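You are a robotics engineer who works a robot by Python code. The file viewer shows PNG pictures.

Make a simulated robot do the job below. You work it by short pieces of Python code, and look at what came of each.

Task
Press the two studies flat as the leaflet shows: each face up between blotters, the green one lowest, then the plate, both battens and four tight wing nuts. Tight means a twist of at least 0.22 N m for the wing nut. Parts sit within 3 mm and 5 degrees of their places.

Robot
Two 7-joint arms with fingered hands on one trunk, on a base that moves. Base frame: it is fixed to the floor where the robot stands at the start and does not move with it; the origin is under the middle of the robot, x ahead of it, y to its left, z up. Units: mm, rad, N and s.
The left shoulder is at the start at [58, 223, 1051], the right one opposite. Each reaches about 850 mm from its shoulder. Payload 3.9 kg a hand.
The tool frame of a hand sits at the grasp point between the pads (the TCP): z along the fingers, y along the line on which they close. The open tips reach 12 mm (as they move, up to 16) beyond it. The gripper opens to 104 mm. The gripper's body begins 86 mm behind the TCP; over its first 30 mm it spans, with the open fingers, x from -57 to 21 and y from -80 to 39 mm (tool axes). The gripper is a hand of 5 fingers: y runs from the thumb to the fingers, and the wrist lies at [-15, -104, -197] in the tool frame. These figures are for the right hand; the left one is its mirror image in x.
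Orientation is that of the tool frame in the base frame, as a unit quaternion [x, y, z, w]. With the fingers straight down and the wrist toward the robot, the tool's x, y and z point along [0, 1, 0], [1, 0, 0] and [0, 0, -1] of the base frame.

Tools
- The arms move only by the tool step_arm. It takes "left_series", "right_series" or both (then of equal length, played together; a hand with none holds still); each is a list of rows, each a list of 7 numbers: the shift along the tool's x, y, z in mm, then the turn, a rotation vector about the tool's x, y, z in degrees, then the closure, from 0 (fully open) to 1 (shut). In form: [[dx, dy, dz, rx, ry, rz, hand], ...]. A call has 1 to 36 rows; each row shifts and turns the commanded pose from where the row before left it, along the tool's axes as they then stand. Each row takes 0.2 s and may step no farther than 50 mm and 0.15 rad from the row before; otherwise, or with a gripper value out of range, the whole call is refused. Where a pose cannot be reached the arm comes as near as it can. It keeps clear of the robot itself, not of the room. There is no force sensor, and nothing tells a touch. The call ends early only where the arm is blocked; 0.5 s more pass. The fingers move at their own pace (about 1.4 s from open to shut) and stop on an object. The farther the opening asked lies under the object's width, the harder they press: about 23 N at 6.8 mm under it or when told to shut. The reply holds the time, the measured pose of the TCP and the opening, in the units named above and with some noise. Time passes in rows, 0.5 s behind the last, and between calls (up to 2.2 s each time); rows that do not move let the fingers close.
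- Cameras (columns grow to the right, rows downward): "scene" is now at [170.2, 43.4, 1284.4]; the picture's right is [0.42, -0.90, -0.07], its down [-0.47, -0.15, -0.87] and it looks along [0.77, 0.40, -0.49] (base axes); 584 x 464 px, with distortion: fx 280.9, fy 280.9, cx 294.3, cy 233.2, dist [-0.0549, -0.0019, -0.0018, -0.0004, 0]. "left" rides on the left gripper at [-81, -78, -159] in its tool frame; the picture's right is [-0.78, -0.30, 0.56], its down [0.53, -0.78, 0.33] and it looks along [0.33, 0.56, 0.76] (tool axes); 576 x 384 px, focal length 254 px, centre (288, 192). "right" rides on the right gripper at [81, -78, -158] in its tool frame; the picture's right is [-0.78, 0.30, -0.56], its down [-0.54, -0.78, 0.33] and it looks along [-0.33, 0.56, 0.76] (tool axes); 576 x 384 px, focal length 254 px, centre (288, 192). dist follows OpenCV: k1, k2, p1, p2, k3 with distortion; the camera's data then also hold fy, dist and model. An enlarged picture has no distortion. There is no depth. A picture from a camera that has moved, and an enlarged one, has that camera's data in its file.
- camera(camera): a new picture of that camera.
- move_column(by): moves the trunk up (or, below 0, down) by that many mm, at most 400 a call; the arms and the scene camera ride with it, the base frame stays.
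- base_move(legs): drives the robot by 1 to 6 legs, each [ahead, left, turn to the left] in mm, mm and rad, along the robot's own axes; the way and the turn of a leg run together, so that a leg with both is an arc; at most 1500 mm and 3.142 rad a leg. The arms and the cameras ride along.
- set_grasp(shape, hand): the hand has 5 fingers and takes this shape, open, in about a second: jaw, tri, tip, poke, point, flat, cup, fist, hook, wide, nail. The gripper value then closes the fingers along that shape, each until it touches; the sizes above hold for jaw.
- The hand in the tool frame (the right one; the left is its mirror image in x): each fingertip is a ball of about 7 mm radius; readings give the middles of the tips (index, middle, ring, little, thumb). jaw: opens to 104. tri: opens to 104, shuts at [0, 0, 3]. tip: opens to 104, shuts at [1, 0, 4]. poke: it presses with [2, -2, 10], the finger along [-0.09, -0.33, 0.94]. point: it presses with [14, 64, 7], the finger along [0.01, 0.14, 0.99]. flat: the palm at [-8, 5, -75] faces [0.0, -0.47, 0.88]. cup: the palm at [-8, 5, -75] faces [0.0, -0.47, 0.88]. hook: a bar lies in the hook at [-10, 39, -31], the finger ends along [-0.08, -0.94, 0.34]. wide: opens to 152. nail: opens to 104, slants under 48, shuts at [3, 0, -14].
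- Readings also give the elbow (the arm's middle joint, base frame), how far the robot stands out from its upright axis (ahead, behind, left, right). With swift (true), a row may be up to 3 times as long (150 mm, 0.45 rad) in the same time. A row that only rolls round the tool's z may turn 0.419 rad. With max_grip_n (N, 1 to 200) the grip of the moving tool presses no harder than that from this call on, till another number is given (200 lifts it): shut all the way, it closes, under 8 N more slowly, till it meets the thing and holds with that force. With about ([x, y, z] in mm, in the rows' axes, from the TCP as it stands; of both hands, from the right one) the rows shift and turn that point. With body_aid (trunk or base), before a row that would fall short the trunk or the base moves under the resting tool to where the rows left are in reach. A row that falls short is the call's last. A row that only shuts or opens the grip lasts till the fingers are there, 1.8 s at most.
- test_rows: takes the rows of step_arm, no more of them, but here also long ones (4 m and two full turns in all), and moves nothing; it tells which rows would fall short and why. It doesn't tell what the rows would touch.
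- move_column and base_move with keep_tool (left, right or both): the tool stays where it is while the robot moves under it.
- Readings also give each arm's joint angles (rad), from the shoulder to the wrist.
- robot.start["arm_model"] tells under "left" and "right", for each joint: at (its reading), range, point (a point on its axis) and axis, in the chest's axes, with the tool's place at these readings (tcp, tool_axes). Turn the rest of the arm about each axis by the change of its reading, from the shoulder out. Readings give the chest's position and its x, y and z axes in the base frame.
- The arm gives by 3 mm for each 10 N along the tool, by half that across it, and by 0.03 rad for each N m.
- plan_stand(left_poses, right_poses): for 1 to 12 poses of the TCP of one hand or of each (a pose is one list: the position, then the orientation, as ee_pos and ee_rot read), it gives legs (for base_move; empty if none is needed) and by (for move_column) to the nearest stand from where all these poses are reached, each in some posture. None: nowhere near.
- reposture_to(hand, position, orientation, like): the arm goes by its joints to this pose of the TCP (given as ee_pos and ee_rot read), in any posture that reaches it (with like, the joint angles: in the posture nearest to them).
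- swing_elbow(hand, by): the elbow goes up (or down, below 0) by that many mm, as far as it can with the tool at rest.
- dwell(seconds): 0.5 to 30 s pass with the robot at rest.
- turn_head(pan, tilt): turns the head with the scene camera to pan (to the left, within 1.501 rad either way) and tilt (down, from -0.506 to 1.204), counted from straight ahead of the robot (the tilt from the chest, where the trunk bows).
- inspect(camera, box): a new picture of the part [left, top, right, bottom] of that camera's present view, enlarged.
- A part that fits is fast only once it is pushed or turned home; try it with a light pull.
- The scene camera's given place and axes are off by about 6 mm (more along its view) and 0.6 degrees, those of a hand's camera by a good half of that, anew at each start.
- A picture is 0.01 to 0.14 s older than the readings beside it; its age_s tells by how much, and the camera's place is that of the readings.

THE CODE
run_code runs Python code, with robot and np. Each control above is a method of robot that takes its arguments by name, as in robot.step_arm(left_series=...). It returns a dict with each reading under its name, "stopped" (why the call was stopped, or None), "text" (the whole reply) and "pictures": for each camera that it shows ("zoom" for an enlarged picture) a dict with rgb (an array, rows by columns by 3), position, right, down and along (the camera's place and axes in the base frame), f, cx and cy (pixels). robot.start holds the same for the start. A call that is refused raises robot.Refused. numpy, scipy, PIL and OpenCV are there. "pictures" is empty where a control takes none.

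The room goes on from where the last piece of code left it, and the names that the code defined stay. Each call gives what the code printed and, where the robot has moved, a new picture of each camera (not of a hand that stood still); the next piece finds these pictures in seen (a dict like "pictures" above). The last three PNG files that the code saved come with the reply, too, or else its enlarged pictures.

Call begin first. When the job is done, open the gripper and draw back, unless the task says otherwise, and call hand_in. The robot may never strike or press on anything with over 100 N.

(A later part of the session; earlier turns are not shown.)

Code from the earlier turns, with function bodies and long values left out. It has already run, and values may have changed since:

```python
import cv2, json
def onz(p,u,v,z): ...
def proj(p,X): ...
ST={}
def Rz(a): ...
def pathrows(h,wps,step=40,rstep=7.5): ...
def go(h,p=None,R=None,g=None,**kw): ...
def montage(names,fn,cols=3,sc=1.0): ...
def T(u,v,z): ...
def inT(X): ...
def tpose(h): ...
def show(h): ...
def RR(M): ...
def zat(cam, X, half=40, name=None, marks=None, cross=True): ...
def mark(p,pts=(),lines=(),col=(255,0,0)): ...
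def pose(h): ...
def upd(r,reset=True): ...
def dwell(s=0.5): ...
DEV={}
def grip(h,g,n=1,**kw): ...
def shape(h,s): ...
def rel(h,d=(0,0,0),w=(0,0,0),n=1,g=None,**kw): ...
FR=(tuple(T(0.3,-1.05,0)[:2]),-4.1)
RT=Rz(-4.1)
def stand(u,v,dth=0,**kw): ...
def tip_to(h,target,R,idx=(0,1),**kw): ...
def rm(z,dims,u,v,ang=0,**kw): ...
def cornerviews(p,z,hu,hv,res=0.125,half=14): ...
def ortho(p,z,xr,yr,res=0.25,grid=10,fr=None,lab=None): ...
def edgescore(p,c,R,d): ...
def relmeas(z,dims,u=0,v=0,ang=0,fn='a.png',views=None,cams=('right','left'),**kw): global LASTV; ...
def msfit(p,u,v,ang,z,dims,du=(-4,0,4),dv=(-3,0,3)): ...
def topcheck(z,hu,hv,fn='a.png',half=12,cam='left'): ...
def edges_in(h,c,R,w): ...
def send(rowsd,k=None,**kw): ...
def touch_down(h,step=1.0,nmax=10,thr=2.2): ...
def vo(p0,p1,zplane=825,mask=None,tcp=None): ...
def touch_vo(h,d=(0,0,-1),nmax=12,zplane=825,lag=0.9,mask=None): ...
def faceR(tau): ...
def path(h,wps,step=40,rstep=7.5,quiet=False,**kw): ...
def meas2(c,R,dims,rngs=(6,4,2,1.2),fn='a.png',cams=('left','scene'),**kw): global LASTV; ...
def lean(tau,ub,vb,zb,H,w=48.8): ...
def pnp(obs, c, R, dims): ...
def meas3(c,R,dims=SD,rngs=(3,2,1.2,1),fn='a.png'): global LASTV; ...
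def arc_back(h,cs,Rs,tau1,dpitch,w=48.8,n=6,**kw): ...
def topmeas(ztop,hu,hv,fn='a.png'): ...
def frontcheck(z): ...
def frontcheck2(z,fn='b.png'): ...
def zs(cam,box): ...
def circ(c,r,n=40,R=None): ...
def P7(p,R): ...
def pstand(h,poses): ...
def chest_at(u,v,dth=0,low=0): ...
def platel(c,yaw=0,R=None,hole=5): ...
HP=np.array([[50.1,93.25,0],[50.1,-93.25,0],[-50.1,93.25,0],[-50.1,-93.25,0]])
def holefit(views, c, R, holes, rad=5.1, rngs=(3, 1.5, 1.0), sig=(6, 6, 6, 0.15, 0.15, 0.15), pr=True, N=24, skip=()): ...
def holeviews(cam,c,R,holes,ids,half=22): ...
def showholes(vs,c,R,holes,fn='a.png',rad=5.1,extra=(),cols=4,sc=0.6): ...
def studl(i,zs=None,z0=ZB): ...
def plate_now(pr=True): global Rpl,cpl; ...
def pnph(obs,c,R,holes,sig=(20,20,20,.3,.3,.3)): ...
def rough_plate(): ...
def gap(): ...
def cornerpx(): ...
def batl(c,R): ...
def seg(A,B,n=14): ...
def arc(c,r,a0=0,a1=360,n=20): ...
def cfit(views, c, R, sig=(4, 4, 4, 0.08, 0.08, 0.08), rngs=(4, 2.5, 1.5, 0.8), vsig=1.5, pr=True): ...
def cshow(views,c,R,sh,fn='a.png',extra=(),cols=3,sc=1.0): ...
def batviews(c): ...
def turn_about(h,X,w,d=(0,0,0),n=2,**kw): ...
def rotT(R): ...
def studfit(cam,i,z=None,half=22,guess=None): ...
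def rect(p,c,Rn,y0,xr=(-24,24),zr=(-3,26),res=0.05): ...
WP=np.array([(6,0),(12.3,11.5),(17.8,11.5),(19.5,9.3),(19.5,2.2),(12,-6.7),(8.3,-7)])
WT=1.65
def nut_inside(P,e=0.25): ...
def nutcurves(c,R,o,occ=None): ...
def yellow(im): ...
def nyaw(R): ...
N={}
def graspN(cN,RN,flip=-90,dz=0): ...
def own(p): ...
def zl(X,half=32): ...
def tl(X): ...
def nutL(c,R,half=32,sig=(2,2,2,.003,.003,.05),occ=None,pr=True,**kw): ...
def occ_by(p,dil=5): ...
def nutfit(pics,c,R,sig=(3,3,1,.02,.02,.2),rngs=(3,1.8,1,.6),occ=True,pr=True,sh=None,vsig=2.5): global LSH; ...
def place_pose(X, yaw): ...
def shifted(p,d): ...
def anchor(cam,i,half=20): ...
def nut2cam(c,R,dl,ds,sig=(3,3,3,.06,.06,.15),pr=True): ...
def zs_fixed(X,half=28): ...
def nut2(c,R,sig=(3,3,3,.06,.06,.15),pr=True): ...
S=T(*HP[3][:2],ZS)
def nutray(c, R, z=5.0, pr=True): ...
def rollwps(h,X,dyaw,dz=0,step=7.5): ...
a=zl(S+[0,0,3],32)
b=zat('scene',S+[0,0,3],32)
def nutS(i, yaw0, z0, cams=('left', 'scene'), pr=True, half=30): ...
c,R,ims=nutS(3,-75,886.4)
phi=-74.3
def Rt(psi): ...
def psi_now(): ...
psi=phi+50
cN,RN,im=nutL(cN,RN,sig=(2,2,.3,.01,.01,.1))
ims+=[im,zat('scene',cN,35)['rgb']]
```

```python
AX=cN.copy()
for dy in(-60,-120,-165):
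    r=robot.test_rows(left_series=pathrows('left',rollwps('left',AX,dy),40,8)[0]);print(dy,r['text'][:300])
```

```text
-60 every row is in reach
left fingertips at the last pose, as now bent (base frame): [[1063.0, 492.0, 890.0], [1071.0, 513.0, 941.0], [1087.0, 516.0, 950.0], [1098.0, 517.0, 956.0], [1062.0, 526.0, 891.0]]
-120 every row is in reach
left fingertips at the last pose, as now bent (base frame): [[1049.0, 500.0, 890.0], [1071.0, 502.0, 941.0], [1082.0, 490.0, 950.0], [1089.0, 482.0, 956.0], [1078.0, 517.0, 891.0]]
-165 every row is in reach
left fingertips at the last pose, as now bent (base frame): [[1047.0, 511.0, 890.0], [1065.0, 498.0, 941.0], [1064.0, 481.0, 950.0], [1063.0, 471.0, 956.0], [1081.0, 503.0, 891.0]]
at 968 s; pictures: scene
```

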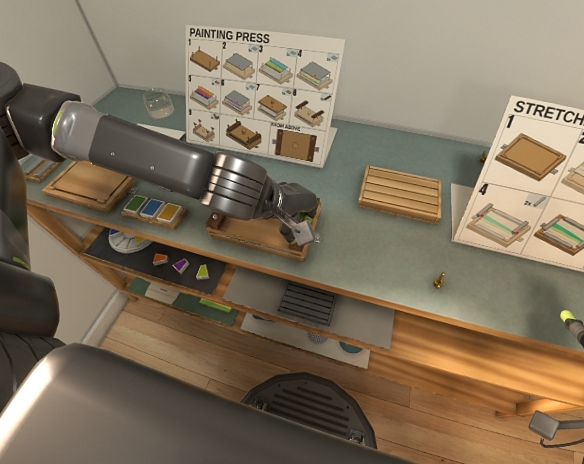

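```python
def relyaw(R): return (nyaw(R)-nyaw(pose('left')[1])+90)%180-90
def nut_rel(ry,zt,pr=False):
    P,Rh=pose('left');c=P+Rh@np.array([TXY[0],TXY[1],zt]);R=RT@Rz(nyaw(Rh)+ry)
    p=zl(P+Rh@np.array([0,0,3.]),30)
    c,R,ims=nutfit([(p,0)],c,R,sig=(1.5,1.5,.2,.008,.008,.12),pr=False)
    return relyaw(R),tl(c),c,R,ims[0],p
LOG=[]
def stroke(psi_end,step=12,ry=None,zt=7.,lim=None,pitch=0.):
    global TXY,RY
    ims=[];ry=RY if ry is None else ry
    while psi_now()>psi_end+0.5:
        d=max(-step,psi_end-psi_now())
        path('left',rollwps('left',AX,d,pitch*d/360),rstep=8,k=0,quiet=True)
        ry0=ry;ry,t,c,R,im,p=nut_rel(min(ry-d,max(ry,RFREE)) if ry<RFREE else ry,zt);TXY=t[:2];ims.append(im)
        f=np.array(ST['left_fingertips'])[[0,4]]
        print('psi %.0f rel %.1f nut %.1f'%(psi_now(),ry,psi_now()+90+ry),'xy',t[:2].round(1),'DEV',DEV['left'][0].round(1),'rz %.1f'%DEV['left'][1][2],f[:,:2].tolist())
        LOG.append((psi_now(),ry,t))
        if lim is not None and ry>lim: print('LIMIT');break
    RY=ry;return ims
def psi_now():
    y=nyaw(pose('left')[1])-90
    return (y+270)%360-270
TXY=np.array([-0.2,0.5]);RY=39.3;RFREE=54
ims=stroke(-96,lim=68)
montage(ims,'a.png',cols=3)
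```

```text
psi -36 rel 52.5 nut 106.2 xy [-1.1  0.6] DEV [-0.4  1.6  2. ] rz 9.7 [[0.0, 15.5], [-0.1, -17.4]]
psi -48 rel 63.0 nut 104.7 xy [-1.3  0.1] DEV [0.1 0.6 1.5] rz 1.8 [[0.1, 17.3], [-0.9, -18.3]]
psi -60 rel 54.0 nut 83.7 xy [-1.8 -1.6] DEV [0.1 0.1 2. ] rz -1.0 [[-1.1, 13.5], [-1.4, -14.5]]
psi -72 rel 59.7 nut 77.4 xy [-1.  -0.3] DEV [0.  0.1 1.2] rz -0.8 [[-0.1, 15.5], [-0.9, -15.2]]
psi -84 rel 59.4 nut 65.1 xy [-0.1 -0.6] DEV [-1.3 -1.1  0.9] rz 2.1 [[0.1, 16.0], [-1.8, -15.5]]
psi -96 rel 61.9 nut 55.9 xy [-0.8  0.3] DEV [-0.4  1.1  1.2] rz 4.0 [[0.8, 17.1], [-1.1, -17.3]]
at 973 s; pictures: scene, left, a.png
```

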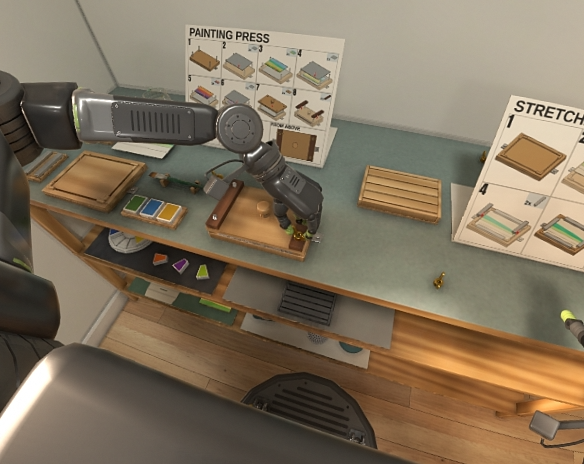

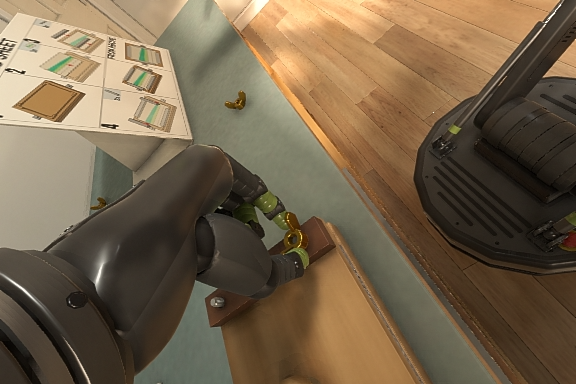

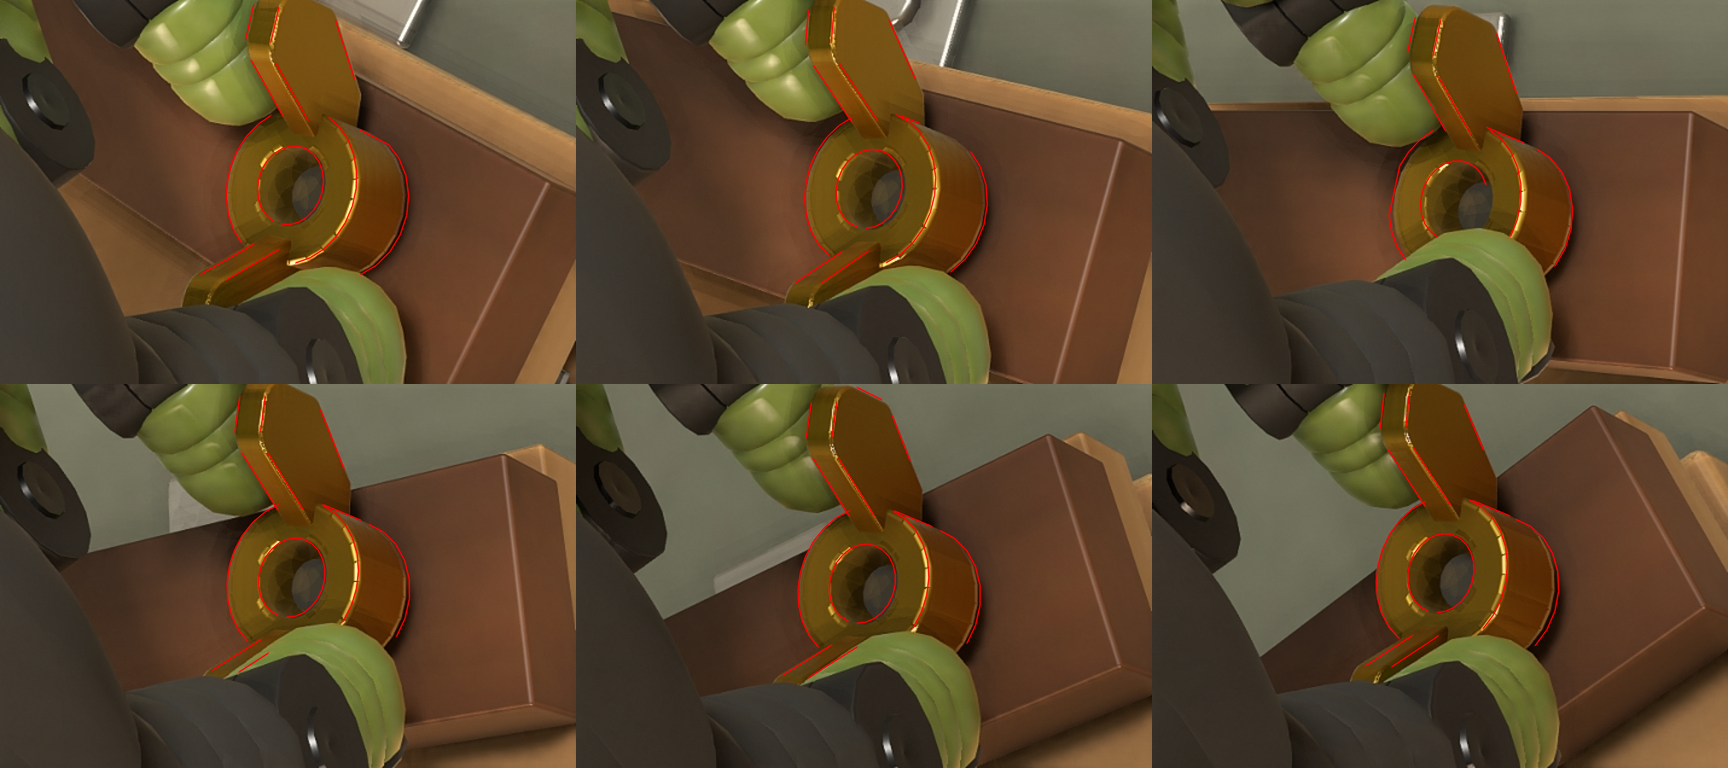

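```python
RFREE=58
ims=stroke(-185,lim=70)
rel('left',(0,0,0),w=(0,0,8),k=0);rel('left',(0,0,26),n=2,k=0)
phi=(psi_now()-8+90+RY+90)%180-90
go('left',T(-30,-110,935),Rt(-125),rstep=8,step=20,k=0,quiet=True);go('left',T(-30,-110,935),Rt(-70),rstep=8,step=20,k=0)
c,R,im2=nutS(3,phi,885.5)
montage(ims[-2:]+im2,'a.png',cols=2)
```

```text
psi -108 rel 61.6 nut 43.6 xy [-1.4  0.5] DEV [1.3 1.  0.7] rz 1.5 [[0.1, 16.1], [-1.1, -15.9]]
psi -120 rel 62.3 nut 32.3 xy [-0.7  0.4] DEV [0.9 0.8 0.4] rz 4.8 [[0.3, 17.1], [-0.5, -16.7]]
psi -132 rel 63.3 nut 21.3 xy [-1.3  0.1] DEV [1.2 0.6 1.7] rz 3.5 [[0.3, 17.1], [-0.5, -16.7]]
psi -144 rel 63.1 nut 9.1 xy [-1.   0.6] DEV [1.5 0.8 1.3] rz 1.8 [[0.0, 16.8], [-0.5, -16.7]]
psi -156 rel 63.3 nut -2.7 xy [-1.3  0.7] DEV [1.7 0.7 1.4] rz 3.7 [[0.0, 16.8], [-0.5, -16.7]]
psi -168 rel 63.7 nut -14.3 xy [-1.6  0.9] DEV [1.  1.4 0.7] rz -0.6 [[-0.1, 17.2], [-0.5, -16.7]]
psi -180 rel 63.2 nut -26.8 xy [-1.3  0.8] DEV [0.7 1.2 0.4] rz 0.9 [[-0.1, 17.2], [-0.5, -16.7]]
psi -185 rel 62.5 nut -32.5 xy [-1.   1.1] DEV [2.4 0.5 1.3] rz 3.1 [[-0.1, 17.2], [-0.5, -16.7]]
left T [ -30. -110.  935.] x [0.94  0.342 0.   ] y [ 0.342 -0.94   0.   ] z [-0. -0. -1.] open 20.9 q [ 2.04  0.81 -2.14  2.04  1.84 -0.58 -0.19] elb [-196.  241. 1235.]
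nut [-50.02 -93.69 885.74] axis [ 0.002 -0.002  1.   ] yaw -32.3 [array([ 0.9, -0.8, -0.4])]
at 986 s; pictures: scene, left, a.png
```

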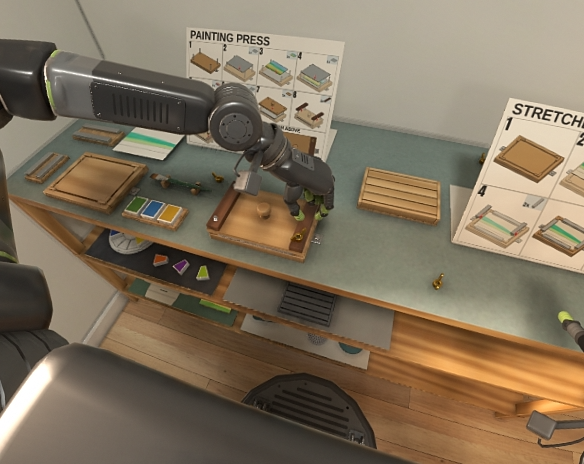

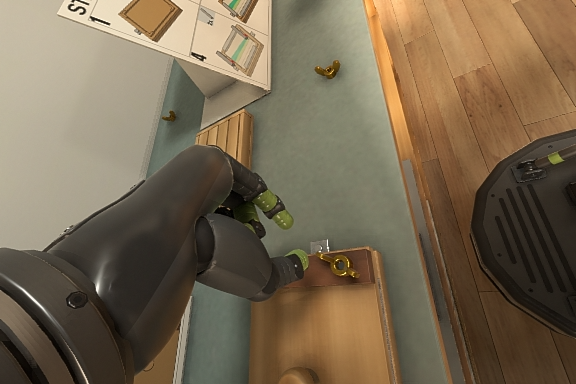

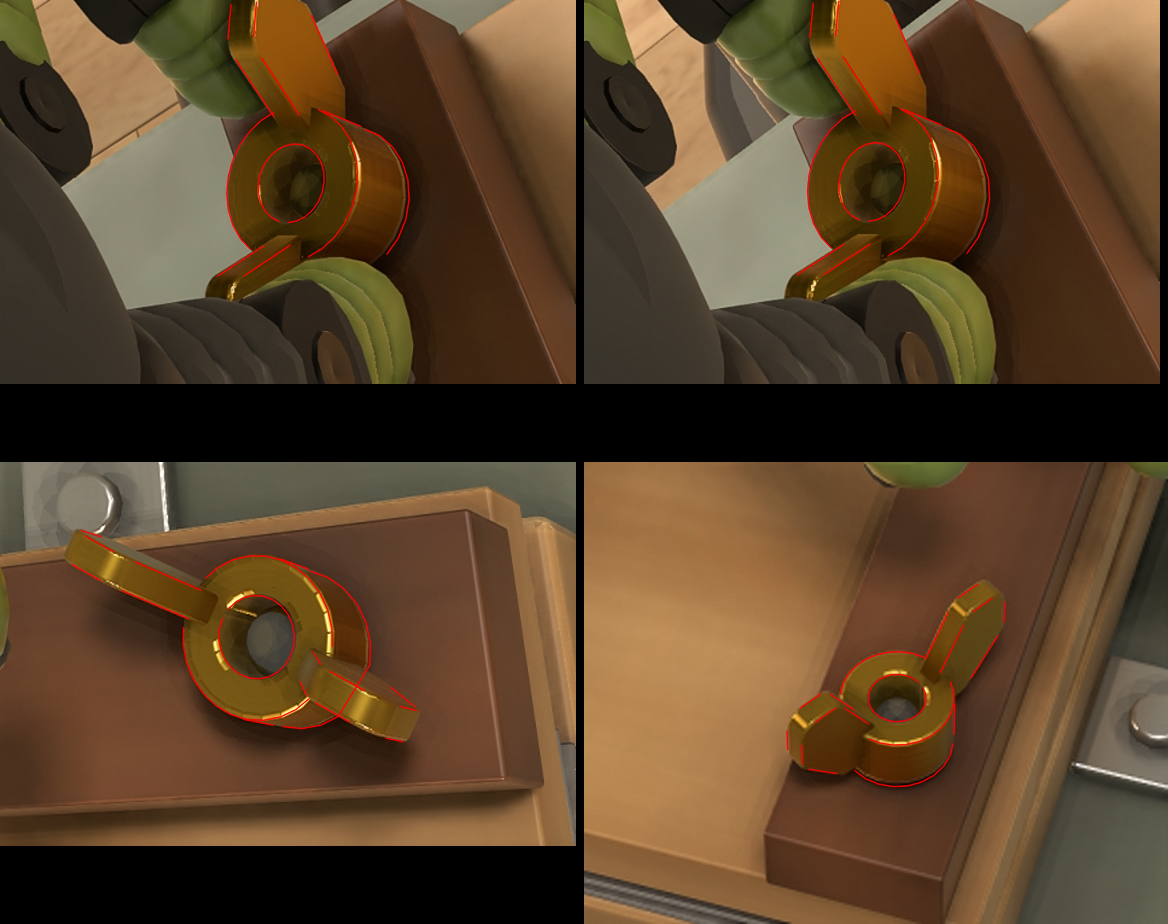

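```python
ZBT=872.3
def height(i,phi,z0=885.,cam='scene',pr=True):
    # hub top over the batten's top, from one picture: batten end edges fix the camera's shift
    su=np.sign(HP[i][0]);X=T(*HP[i][:2],ZBT)
    p=zat(cam,X+[0,0,6],36)
    if cam=='left': p=own(p)
    cur=[seg([su*20,-12,0],[su*20,12,0],10),seg([su*18,-14,0],[su*2,-14,0],8),seg([su*18,14,0],[su*8,14,0],6),seg([-su*20,-14,0],[-su*30,-14,0],5),seg([-su*25,14,0],[-su*35,14,0],5)]
    cb,Rb,_=cfit([(p,cur,0)],X,RT,sig=(3,3,.01,1e-4,1e-4,.005),rngs=(3,1.6,.8,.5),pr=False)
    c,R,ims=nutfit([(p,0)],T(*(inT(cb)[:2]),z0),RT@Rz(phi),sig=(2,2,.01,.003,.003,.15),pr=False)
    o=p['position'];d=c-o;t=((cb-o)[:2]@d[:2])/(d[:2]@d[:2]);Y=o+t*d
    if pr: print('stud',i,'hub top over batten %.2f'%(Y[2]-ZBT),'side %.2f'%np.linalg.norm((Y-cb)[:2]),'yaw %.1f'%nyaw(R))
    q=dict(p);q['rgb']=ims[0]
    return Y[2]-ZBT,nyaw(R),mark(q,lines=[L@Rb.T+cb for L,_ in cur],col=(0,255,255))
h,phi,im=height(3,-32.3);h2,_,im2=height(3,-32.3,cam='left')
upd(robot.swing_elbow(hand='left',by=-140),False);show('left')
montage([im,im2],'a.png',cols=2)
```

```text
stud 3 hub top over batten 13.85 side 0.64 yaw -32.3
stud 3 hub top over batten 14.51 side 1.01 yaw -32.6
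left T [ -30. -110.  935.] x [0.94  0.342 0.   ] y [ 0.342 -0.94   0.   ] z [-0. -0. -1.] open 20.9 q [ 1.37  0.88 -1.3   2.04  1.53 -1.06 -0.12] elb [-202.  255. 1094.]
at 987 s; pictures: scene, a.png
```

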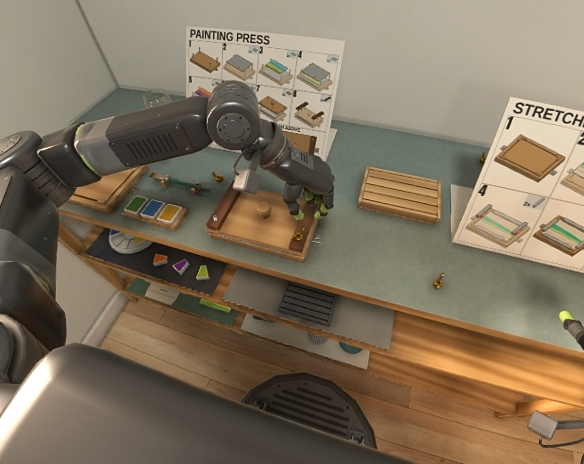

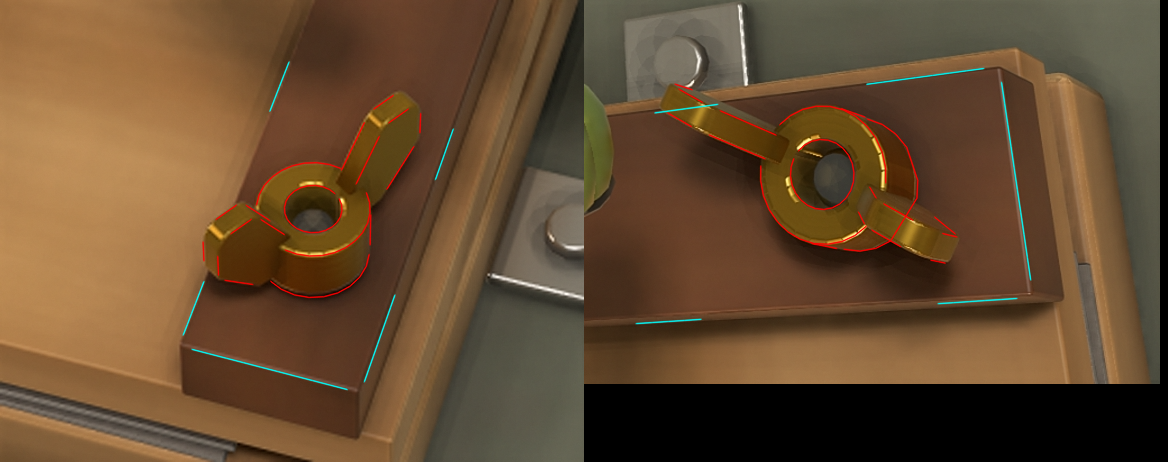

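```python
def yawto(p,psi,g=None,**kw):
    p0,_=pose('left');a=psi_now();n=max(1,int(np.ceil(abs(psi-a)/60)));p=p0 if p is None else p
    path('left',[(p0+(p-p0)*k/n,Rt(a+(psi-a)*k/n),g) for k in range(1,n+1)],rstep=8.3,step=25,k=0,quiet=True,**kw)
def engage(i,phi,ztop,psimax=25,back=46,g=0.81,dz=7.):
    global AX,TXY,RY,cN,RN
    psi=phi+back
    while psi>psimax: psi-=180
    while psi+180<=psimax: psi+=180
    c=T(*HP[i][:2],ztop)+RT@OFF[i]
    yawto(c+[0,0,35],psi,g)
    cN,RN,im=nutL(c,RT@Rz(psi-back),sig=(2,2,.2,.008,.008,.1),pr=False)
    OFF[i]=RT.T@(cN-T(*HP[i][:2],ztop))*[1,1,0]
    psi=nyaw(RN)+back;psi+=180*np.round((psi_now()-psi)/180)
    go('left',cN+[0,0,dz]+Rt(psi)@np.array([0.3,0.3,0]),Rt(psi),step=8,k=0,quiet=True)
    AX=pose('left')[0]+Rt(psi)@np.array([0,-0.3,0]);TXY=np.array([-.3,-.3]);RY=90-back
    print('engaged at psi %.0f'%psi,'off',OFF[i].round(1),'DEV',DEV['left'][0].round(1));return im
def release(i,hover=-70):
    phi=(psi_now()+90+RY+90)%180-90
    rel('left',(0,0,0),w=(0,0,min(20,RY-52)),n=3,k=0);rel('left',(0,0,28),n=2,k=0)
    yawto(T(*HP[i][:2],935)+RT@np.array([20,-17,0]),hover)
    return phi
OFF={k:np.zeros(3) for k in range(4)};RFREE=61
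ims=[]
for rep in range(2):
    engage(3,phi,ZBT+h-0.3)
    st=stroke(-180,step=22,lim=71)
    phi=release(3);h,phi,im=height(3,phi,ZBT+h-.6);ims+=[st[-1],im]
    upd(robot.swing_elbow(hand='left',by=float(1094-inT(ST['left_elbow'])[2])),False)
    if RY>71 or h<12.3: break
montage(ims,'a.png',cols=2)
```

```text
engaged at psi 13 off [-0.3 -1.9 -0. ] DEV [ 1.4 -0.4  0.5]
psi -9 rel 61.3 nut 142.7 xy [ 0.4 -0.5] DEV [1.9 0.9 0.5] rz 6.4 [[-0.3, 17.9], [-0.5, -17.9]]
psi -31 rel 62.9 nut 122.3 xy [-0.1 -1.2] DEV [0.8 0.9 0.2] rz -0.2 [[1.1, 16.9], [-0.7, -17.6]]
psi -53 rel 62.8 nut 100.2 xy [-0.2 -1.2] DEV [ 0.4  1.  -0.1] rz 5.4 [[1.1, 16.9], [-0.4, -18.3]]
psi -75 rel 61.0 nut 76.4 xy [ 0.5 -1.4] DEV [0.4 1.8 0.1] rz 3.2 [[1.1, 16.9], [0.2, -17.8]]
psi -97 rel 63.2 nut 56.6 xy [-0.5 -2. ] DEV [1.4 2.5 0.5] rz 0.6 [[0.4, 17.2], [-1.3, -17.9]]
psi -119 rel 63.0 nut 34.4 xy [-0.9 -2.2] DEV [1.3 2.5 0.8] rz 3.2 [[0.2, 17.4], [-0.1, -18.1]]
psi -141 rel 62.4 nut 11.8 xy [-0.8 -1.6] DEV [2.2 1.8 1. ] rz -1.1 [[0.2, 17.4], [-0.1, -18.1]]
psi -163 rel 62.5 nut -10.1 xy [-1.4 -2.2] DEV [2.  1.4 1.2] rz 3.3 [[0.2, 17.4], [-0.1, -18.1]]
psi -180 rel 61.1 nut -28.9 xy [-2.  -1.3] DEV [1.8 1.5 0.7] rz 0.9 [[0.2, 17.4], [0.2, -17.1]]
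stud 3 hub top over batten 13.28 side 0.65 yaw -29.5
engaged at psi 17 off [-0.3 -2.4  0. ] DEV [2.1 1.5 0.9]
psi -5 rel 62.7 nut 147.2 xy [-0.2 -1. ] DEV [2.4 1.4 1.3] rz 1.1 [[0.1, 18.6], [-0.4, -17.9]]
psi -27 rel 62.6 nut 125.1 xy [ 0.1 -1.1] DEV [2.3 1.3 1.4] rz 8.4 [[-0.5, 17.4], [-0.4, -17.9]]
psi -49 rel 61.3 nut 101.9 xy [ 0.4 -1.7] DEV [1.2 0.1 1.6] rz 4.9 [[-0.5, 17.4], [-0.4, -17.9]]
psi -71 rel 63.4 nut 82.0 xy [-0.3 -2.5] DEV [1.4 0.1 1.7] rz 0.6 [[-0.5, 17.4], [-1.5, -18.9]]
psi -93 rel 62.4 nut 59.0 xy [-0.4 -2.8] DEV [1.  0.1 1.9] rz 3.8 [[0.3, 16.6], [0.4, -18.5]]
psi -115 rel 62.2 nut 36.7 xy [-0.3 -2.4] DEV [0.4 2.  1.5] rz 4.6 [[0.7, 15.9], [0.4, -18.5]]
psi -137 rel 63.0 nut 15.6 xy [-1.7 -2.4] DEV [1.  2.3 0.3] rz 8.4 [[0.7, 15.9], [-0.9, -17.4]]
psi -159 rel 62.3 nut -7.2 xy [-1.1 -1.9] DEV [1.  2.1 1.7] rz 6.8 [[0.7, 15.9], [-0.1, -17.5]]
psi -180 rel 57.8 nut -32.2 xy [-2.1 -0.8] DEV [ 2.9  2.  -0.4] rz 7.9 [[-0.9, 16.5], [-0.1, -17.1]]
stud 3 hub top over batten 12.57 side 0.65 yaw -32.2
at 1027 s; pictures: scene, a.png
```

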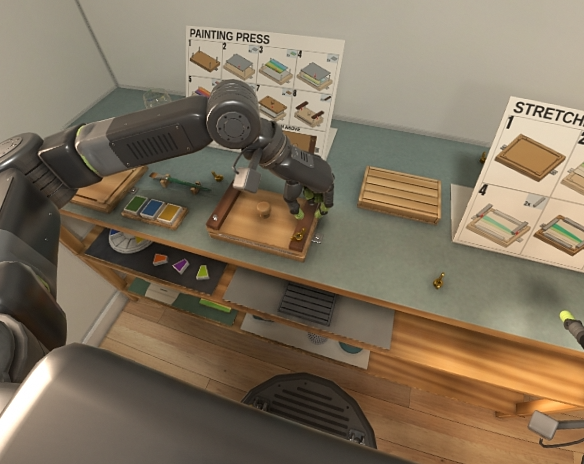

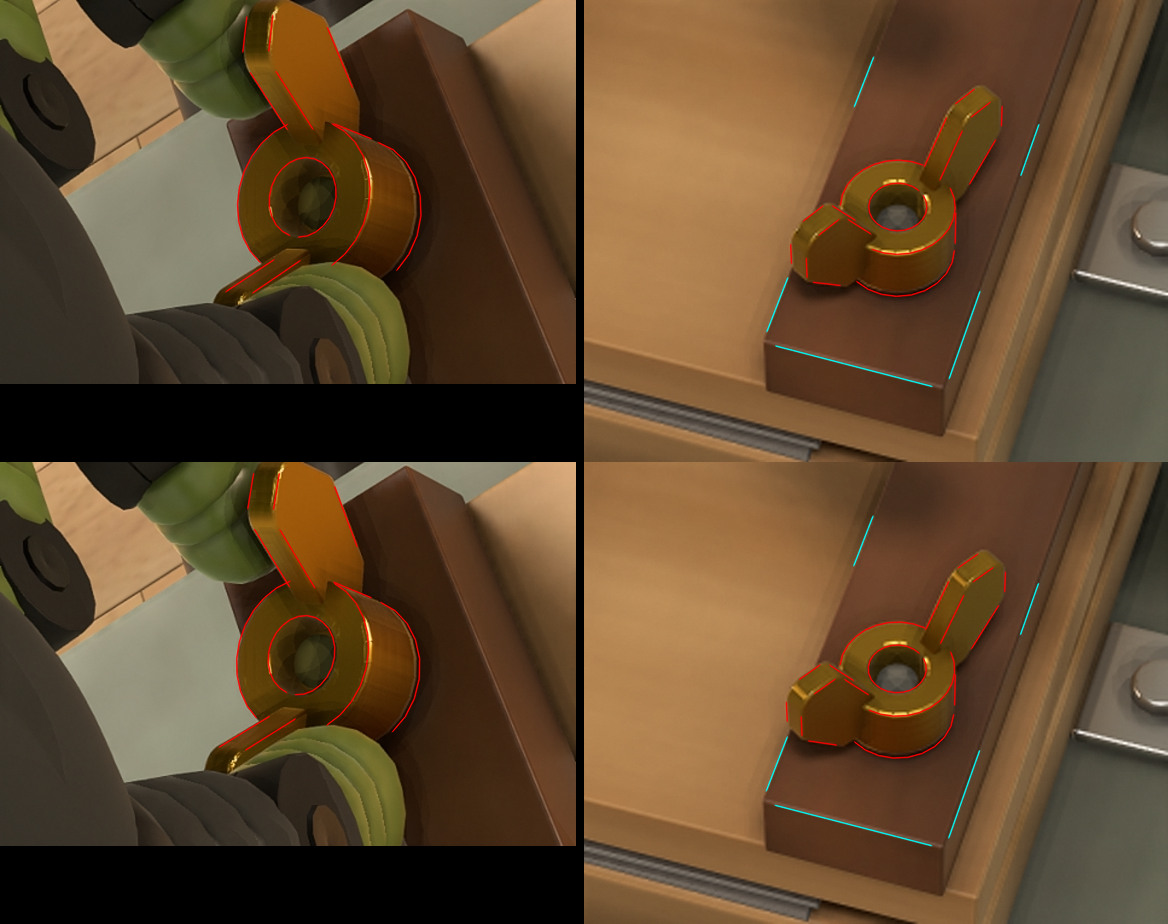

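```python
PHI={3:phi};HGT={3:h}
def hover_nut(c,R,flip=-90,cams=('left',)):
    p,Rg=graspN(c,R,flip,dz=45);psi=nyaw(R)+flip
    yawto(p,psi,0.69)
    c,R,im=nutL(c,R,half=40,sig=(3,3,1,.003,.003,.1));return c,R,im
yawto(T(-30,-150,950),-90)
shape('left','tri');grip('left',0.69)
stand(-441,-400,0)
upd(robot.turn_head(pan=0.1,tilt=0.9),False)
cN,RN=N[1];cN=cN.copy();cN[2]=828
cN,RN,im=hover_nut(cN,RN);show('left')
montage([im,zat('scene',cN,40)['rgb']],'a.png',cols=2)
```

```text
base [647.2, 230.7, -0.073] chest [633.4, 228.7, 1148.2]
T stand [-442.6 -398.9    0. ]
nut T [ -40.51 -383.23  827.38] in tool [-1.05  1.06 45.62] axis(tool) [-0.001  0.    -1.   ] rel yaw -0.3
left T [ -39.2 -382.5  873. ] x [ 0.967 -0.255 -0.   ] y [-0.255 -0.967 -0.   ] z [-0. -0. -1.] open 31.8 q [ 1.26  0.56 -1.31  1.73  1.7  -1.18 -0.77] elb [-145.  -19. 1046.]
at 1035 s; pictures: scene, right, left, a.png
```

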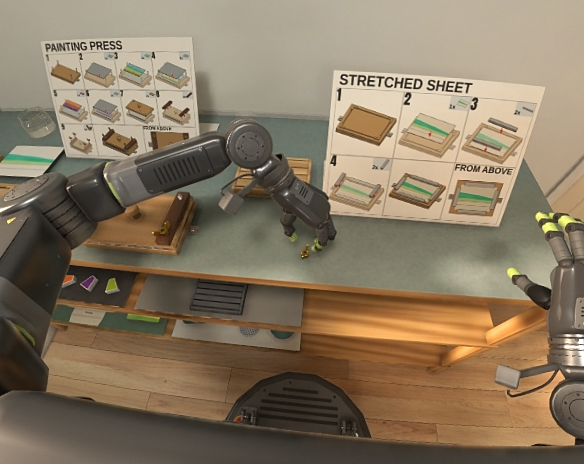

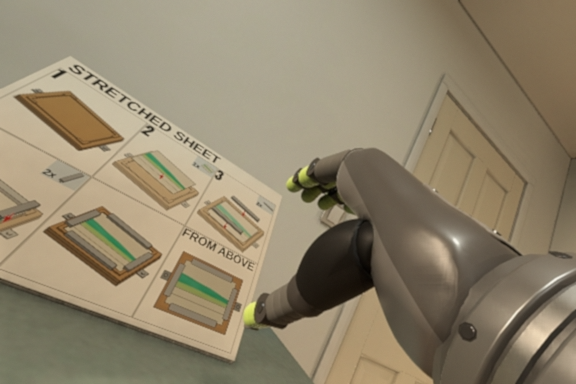

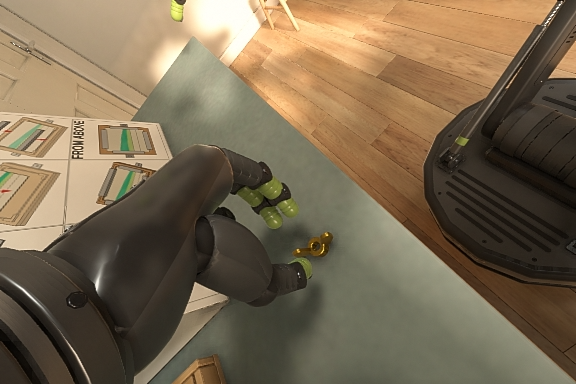

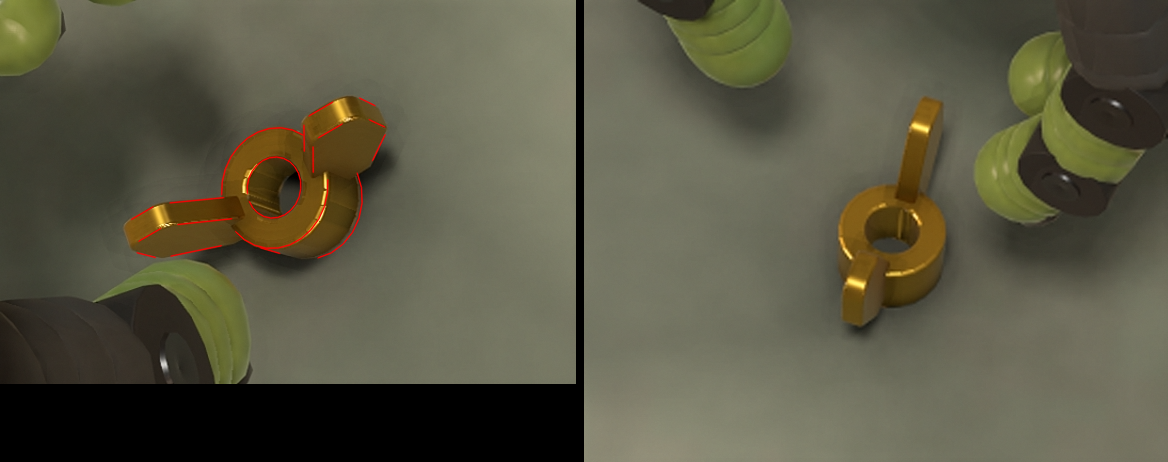

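```python
def descend_nut(c,R):
    Rg=RR(Rz(psi_now()+relyaw(R)))
    go('left',c-Rg@np.array([1.2,1.2,11]),Rg,step=10,k=0,quiet=True)
    c,R,im=nutL(c,R)
    go('left',c-Rg@np.array([1.2,1.2,5.2]),Rg,step=3,k=0,quiet=True)
    c,R,im=nutL(c,R);z0=c[2]
    for k in range(5):
        if tl(c)[2]<3.0 or z0-c[2]>1.1: break
        rel('left',(0,0,-0.9),k=0);c,R,im=nutL(c,R)
    lag=z0-c[2];print('lag %.1f'%lag,tpose('left')[0].round(1),DEV['left'][0].round(1))
    if lag>0.6: rel('left',(0,0,lag-0.3),k=0);c,R,im=nutL(c+[0,0,lag-.3],R)
    return c,R,im
def pinch_nut(c,R):
    grip('left',0.82);grip('left',0.9)
    c,R,im=nutL(c,R,sig=(3,3,1,.1,.1,.2))
    rel('left',(0,0,16),n=3,k=0);print(ST['left_opening'],np.array(ST['left_fingertips'])[[0,1,4]].tolist())
    return nutL(c+[0,0,16],R,sig=(3,3,1,.1,.1,.2))
cN,RN,i1=descend_nut(cN,RN)
cN,RN,i2=pinch_nut(cN,RN)
montage([i1,i2,zat('scene',cN,35)['rgb']],'a.png')
```

```text
nut T [ -38.8  -382.39  827.21] in tool [ 2.64 -0.05 11.16] axis(tool) [-0.001  0.003 -1.   ] rel yaw 0.6
nut T [ -38.82 -381.38  826.68] in tool [0.92 0.23 5.73] axis(tool) [-0.     0.004 -1.   ] rel yaw 0.5
nut T [ -38.83 -381.37  826.57] in tool [0.9  0.22 4.95] axis(tool) [ 0.     0.006 -1.   ] rel yaw 0.5
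nut T [ -38.64 -381.24  825.84] in tool [1.06 0.05 4.78] axis(tool) [ 0.     0.007 -1.   ] rel yaw 0.5
nut T [ -38.34 -381.29  825.2 ] in tool [1.36 0.01 4.51] axis(tool) [ 0.001  0.008 -1.   ] rel yaw 0.6
lag 1.5 [ -39.6 -380.9  829.7] [-1.3 -3.1  2.4]
nut T [ -38.12 -381.72  826.07] in tool [1.68 0.37 4.82] axis(tool) [ 0.002  0.01  -1.   ] rel yaw 0.6
nut T [ -37.34 -382.22  826.29] in tool [2.57 0.65 4.61] axis(tool) [ 0.124  0.041 -0.991] rel yaw 2.1
14.7 [[-8.1, 10.8, 2.6], [7.9, 14.8, 2.9], [-0.1, -9.7, 1.5]]
nut T [ -37.02 -382.98  842.8 ] in tool [3.07 1.31 4.09] axis(tool) [ 0.093  0.095 -0.991] rel yaw 4.2
at 1042 s; pictures: scene, left, a.png
```

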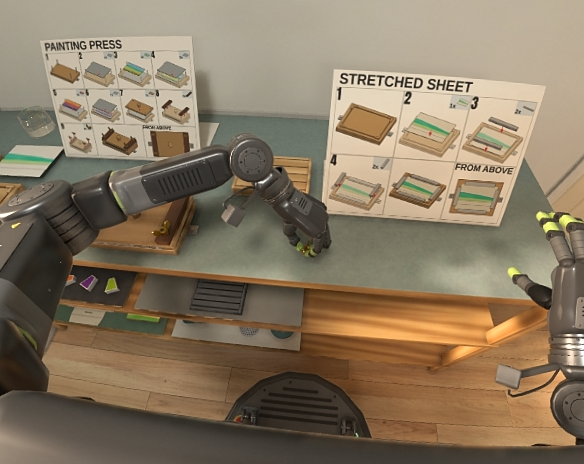

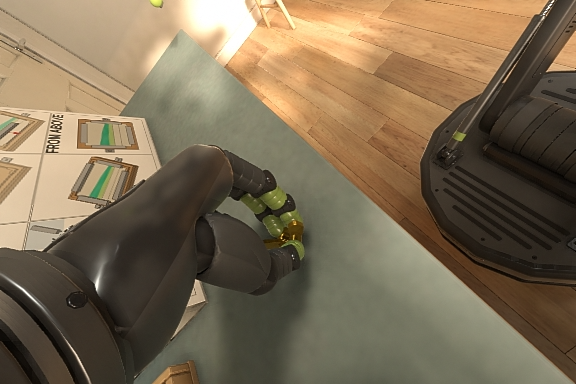

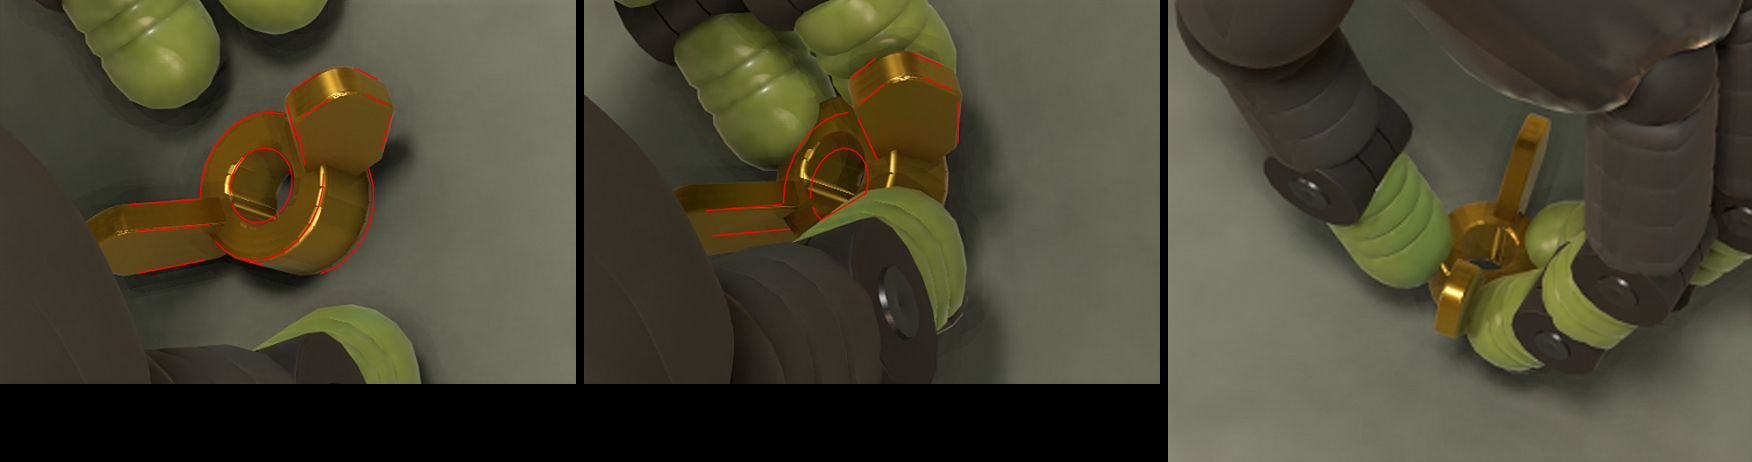

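```python
rel('left',(0,0,-15.5),n=4,k=0)
grip('left',0.8);grip('left',0.69)
cN,RN,i1=nutL(T(-38.5,-382,826.5),RT@Rz(-14),sig=(3,3,1,.01,.01,.2))
rel('left',(0,0,45),n=3,k=0)
shape('left','nail');out=[];ims=[i1]
for g in(0.72,0.84):
    grip('left',g);dwell(0.5);print(g,ST['left_opening'],ST['left_fingertips'])
    P=pose('left')[0];ims+=[zl(P+[0,0,10],40)['rgb'],zat('scene',P+[0,0,10],45)['rgb']]
montage(ims,'a.png',cols=3)
```

```text
nut T [ -37.61 -383.1   827.19] in tool [2.54 1.57 4.2 ] axis(tool) [ 0.006 -0.008 -1.   ] rel yaw 8.6
0.72 28.9 [[-1.9, 21.0, -14.4], [9.4, -3.4, -46.6], [25.1, -6.8, -55.3], [35.7, -7.7, -62.5], [-2.1, -22.8, -15.1]]
0.84 16.2 [[-2.7, 15.0, -13.7], [9.3, -4.0, -48.4], [24.3, -6.2, -54.8], [35.8, -8.0, -60.4], [-2.3, -16.0, -14.3]]
at 1052 s; pictures: scene, left, a.png
```

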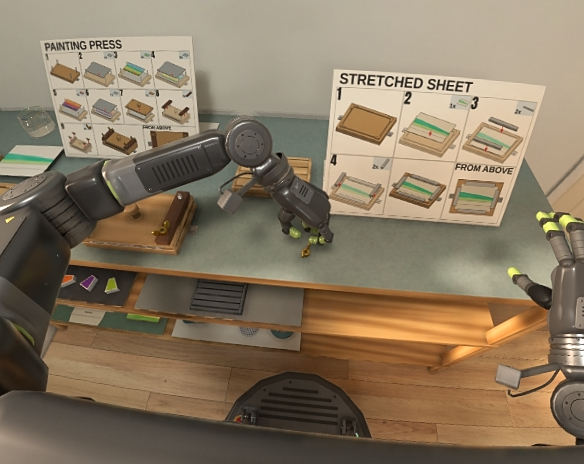

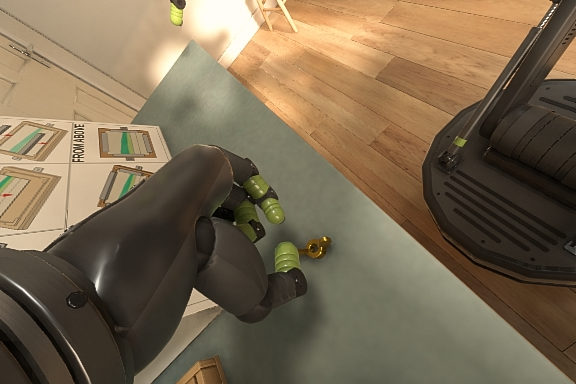

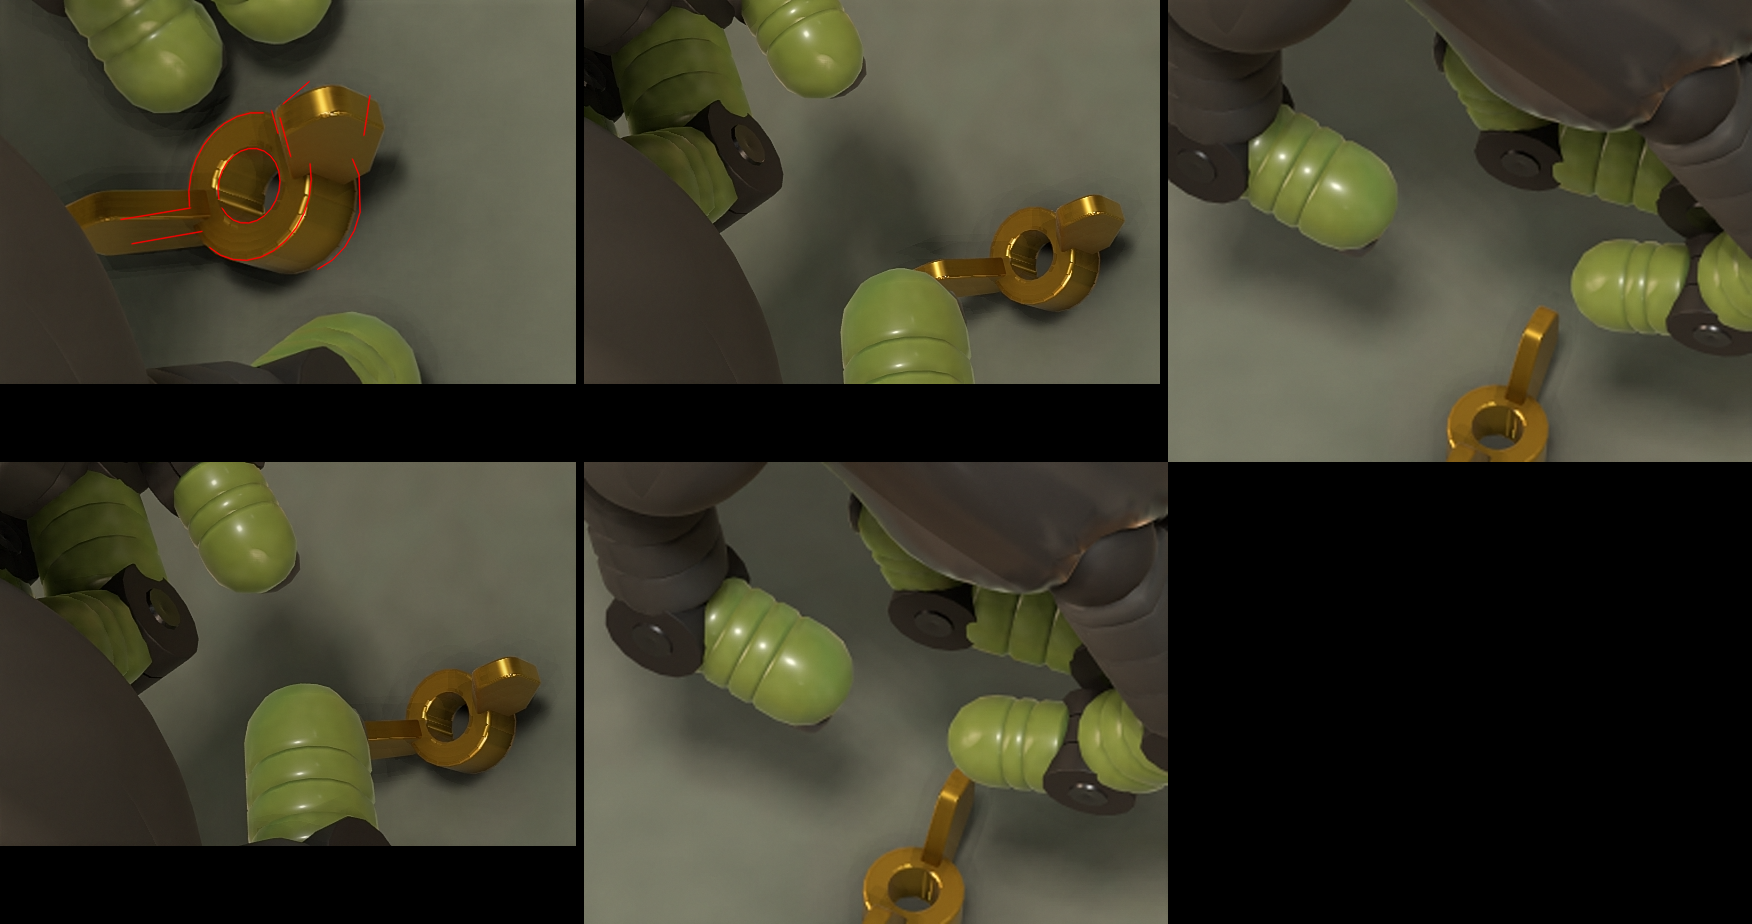

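```python
_hub=np.r_[circ(np.zeros(3),8.4,16),circ(np.array([0,0,-10.6]),8.4,16)]
_wing=[np.array([[sx*x,sy*WT,z] for x,z in WP for sy in(1,-1)]) for sx in(1,-1)]
def nutmask(p,c,R,s=0.25):
    H,Wd=p['rgb'].shape[:2];m=np.zeros((int(H*s),int(Wd*s)),np.uint8)
    for L in[_hub]+_wing:
        cv2.fillConvexPoly(m,cv2.convexHull(np.round(proj(p,L@R.T+c)*s*8).astype(np.int32)),1,8,3)
    return m
def coarse(p,c,R,yr=90,sr=6):
    y=cv2.resize(yellow(cv2.GaussianBlur(p['rgb'],(0,0),1.5)).astype(np.float32),None,fx=.25,fy=.25,interpolation=cv2.INTER_AREA)
    f=cv2.resize(p['rgb'],None,fx=.25,fy=.25,interpolation=cv2.INTER_AREA).astype(float)+4
    fing=((f[...,1]/f[...,0]>0.95)&(f[...,2]/f[...,1]<0.6))|((np.abs(f[...,2]/f[...,0]-.88)<.14)&(f[...,1]<=f[...,0]+2)&(f[...,0]<95))
    Wm=(y-(1-y)*np.where(fing,0.1,0.7)).astype(np.float32)
    k=int(sr*p['f']/((c-p['position'])@p['along'])*.25)+1;Wp=cv2.copyMakeBorder(Wm,k,k,k,k,cv2.BORDER_CONSTANT,value=0);best=None
    for dy in np.arange(-yr,yr+.1,3):
        R1=Rz(dy)@R;m=nutmask(p,c,R1)[:Wm.shape[0],:Wm.shape[1]].astype(np.float32)
        r=cv2.matchTemplate(Wp,m,cv2.TM_CCORR);_,mx,_,loc=cv2.minMaxLoc(r)
        if best is None or mx>best[0]: best=(mx,R1,np.array(loc)-k)
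    uv=proj(p,c)+best[2]*4;return onz(p,uv[0],uv[1],c[2]),best[1]
_nutL0=nutL
def nutL(c,R,half=32,sig=(2,2,2,.003,.003,.05),pr=True,yr=0,**kw):
    p=zl(c,half)
    if yr: c,R=coarse(p,c,R,yr)
    c,R,ims=nutfit([(p,0)],c,R,sig=sig,pr=False,**kw)
    P,Rh=pose('left')
    if pr: print('nut T',inT(c).round(2),'in tool',tl(c).round(2),'axis(tool)',(Rh.T@R[:,2]).round(3),'rel yaw %.1f'%relyaw(R))
    return c,R,ims[0]
grip('left',0.72)
cN,RN,i1=nutL(T(-37.6,-383,827.2),RT@Rz(-14),half=40,sig=(2,2,.5,.003,.003,.1),yr=30)
Rg=RR(Rz(psi_now()+relyaw(RN)))
go('left',cN-Rg@np.array([-2.0,-0.5,2]),Rg,step=10,k=0)
cN,RN,i2=nutL(cN,RN,sig=(2,2,.5,.003,.003,.1))
go('left',cN-Rg@np.array([-2.0,-0.5,-10]),Rg,step=4,k=0)
cN,RN,i3=nutL(cN,RN,sig=(2,2,1.5,.003,.003,.1))
montage([i1,i2,i3,zat('scene',cN+[0,0,5],40)['rgb']],'a.png',cols=2)
```

```text
nut T [ -37.24 -383.54  827.3 ] in tool [ 3.01  1.9  49.09] axis(tool) [ 0.     0.001 -1.   ] rel yaw -7.1
left T [ -35.6 -384.8  829.3] x [ 0.926 -0.377 -0.   ] y [-0.377 -0.926 -0.   ] z [-0. -0. -1.] open 28.6 q [ 1.2   0.5  -1.35  1.61  1.72 -1.2  -0.98] elb [-144.  -40. 1031.]
nut T [ -37.72 -383.93  827.66] in tool [-2.31  0.04  1.64] axis(tool) [-0.     0.002 -1.   ] rel yaw 0.2
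left T [ -36.1 -385.2  817.7] x [ 0.926 -0.377 -0.   ] y [-0.377 -0.926 -0.   ] z [-0. -0. -1.] open 28.6 q [ 1.18  0.49 -1.35  1.6   1.71 -1.19 -1.  ] elb [-144.  -39. 1022.]
nut T [ -38.33 -383.75  827.79] in tool [ -2.63  -0.44 -10.13] axis(tool) [ 0.     0.003 -1.   ] rel yaw 0.0
at 1055 s; pictures: scene, left, a.png
```

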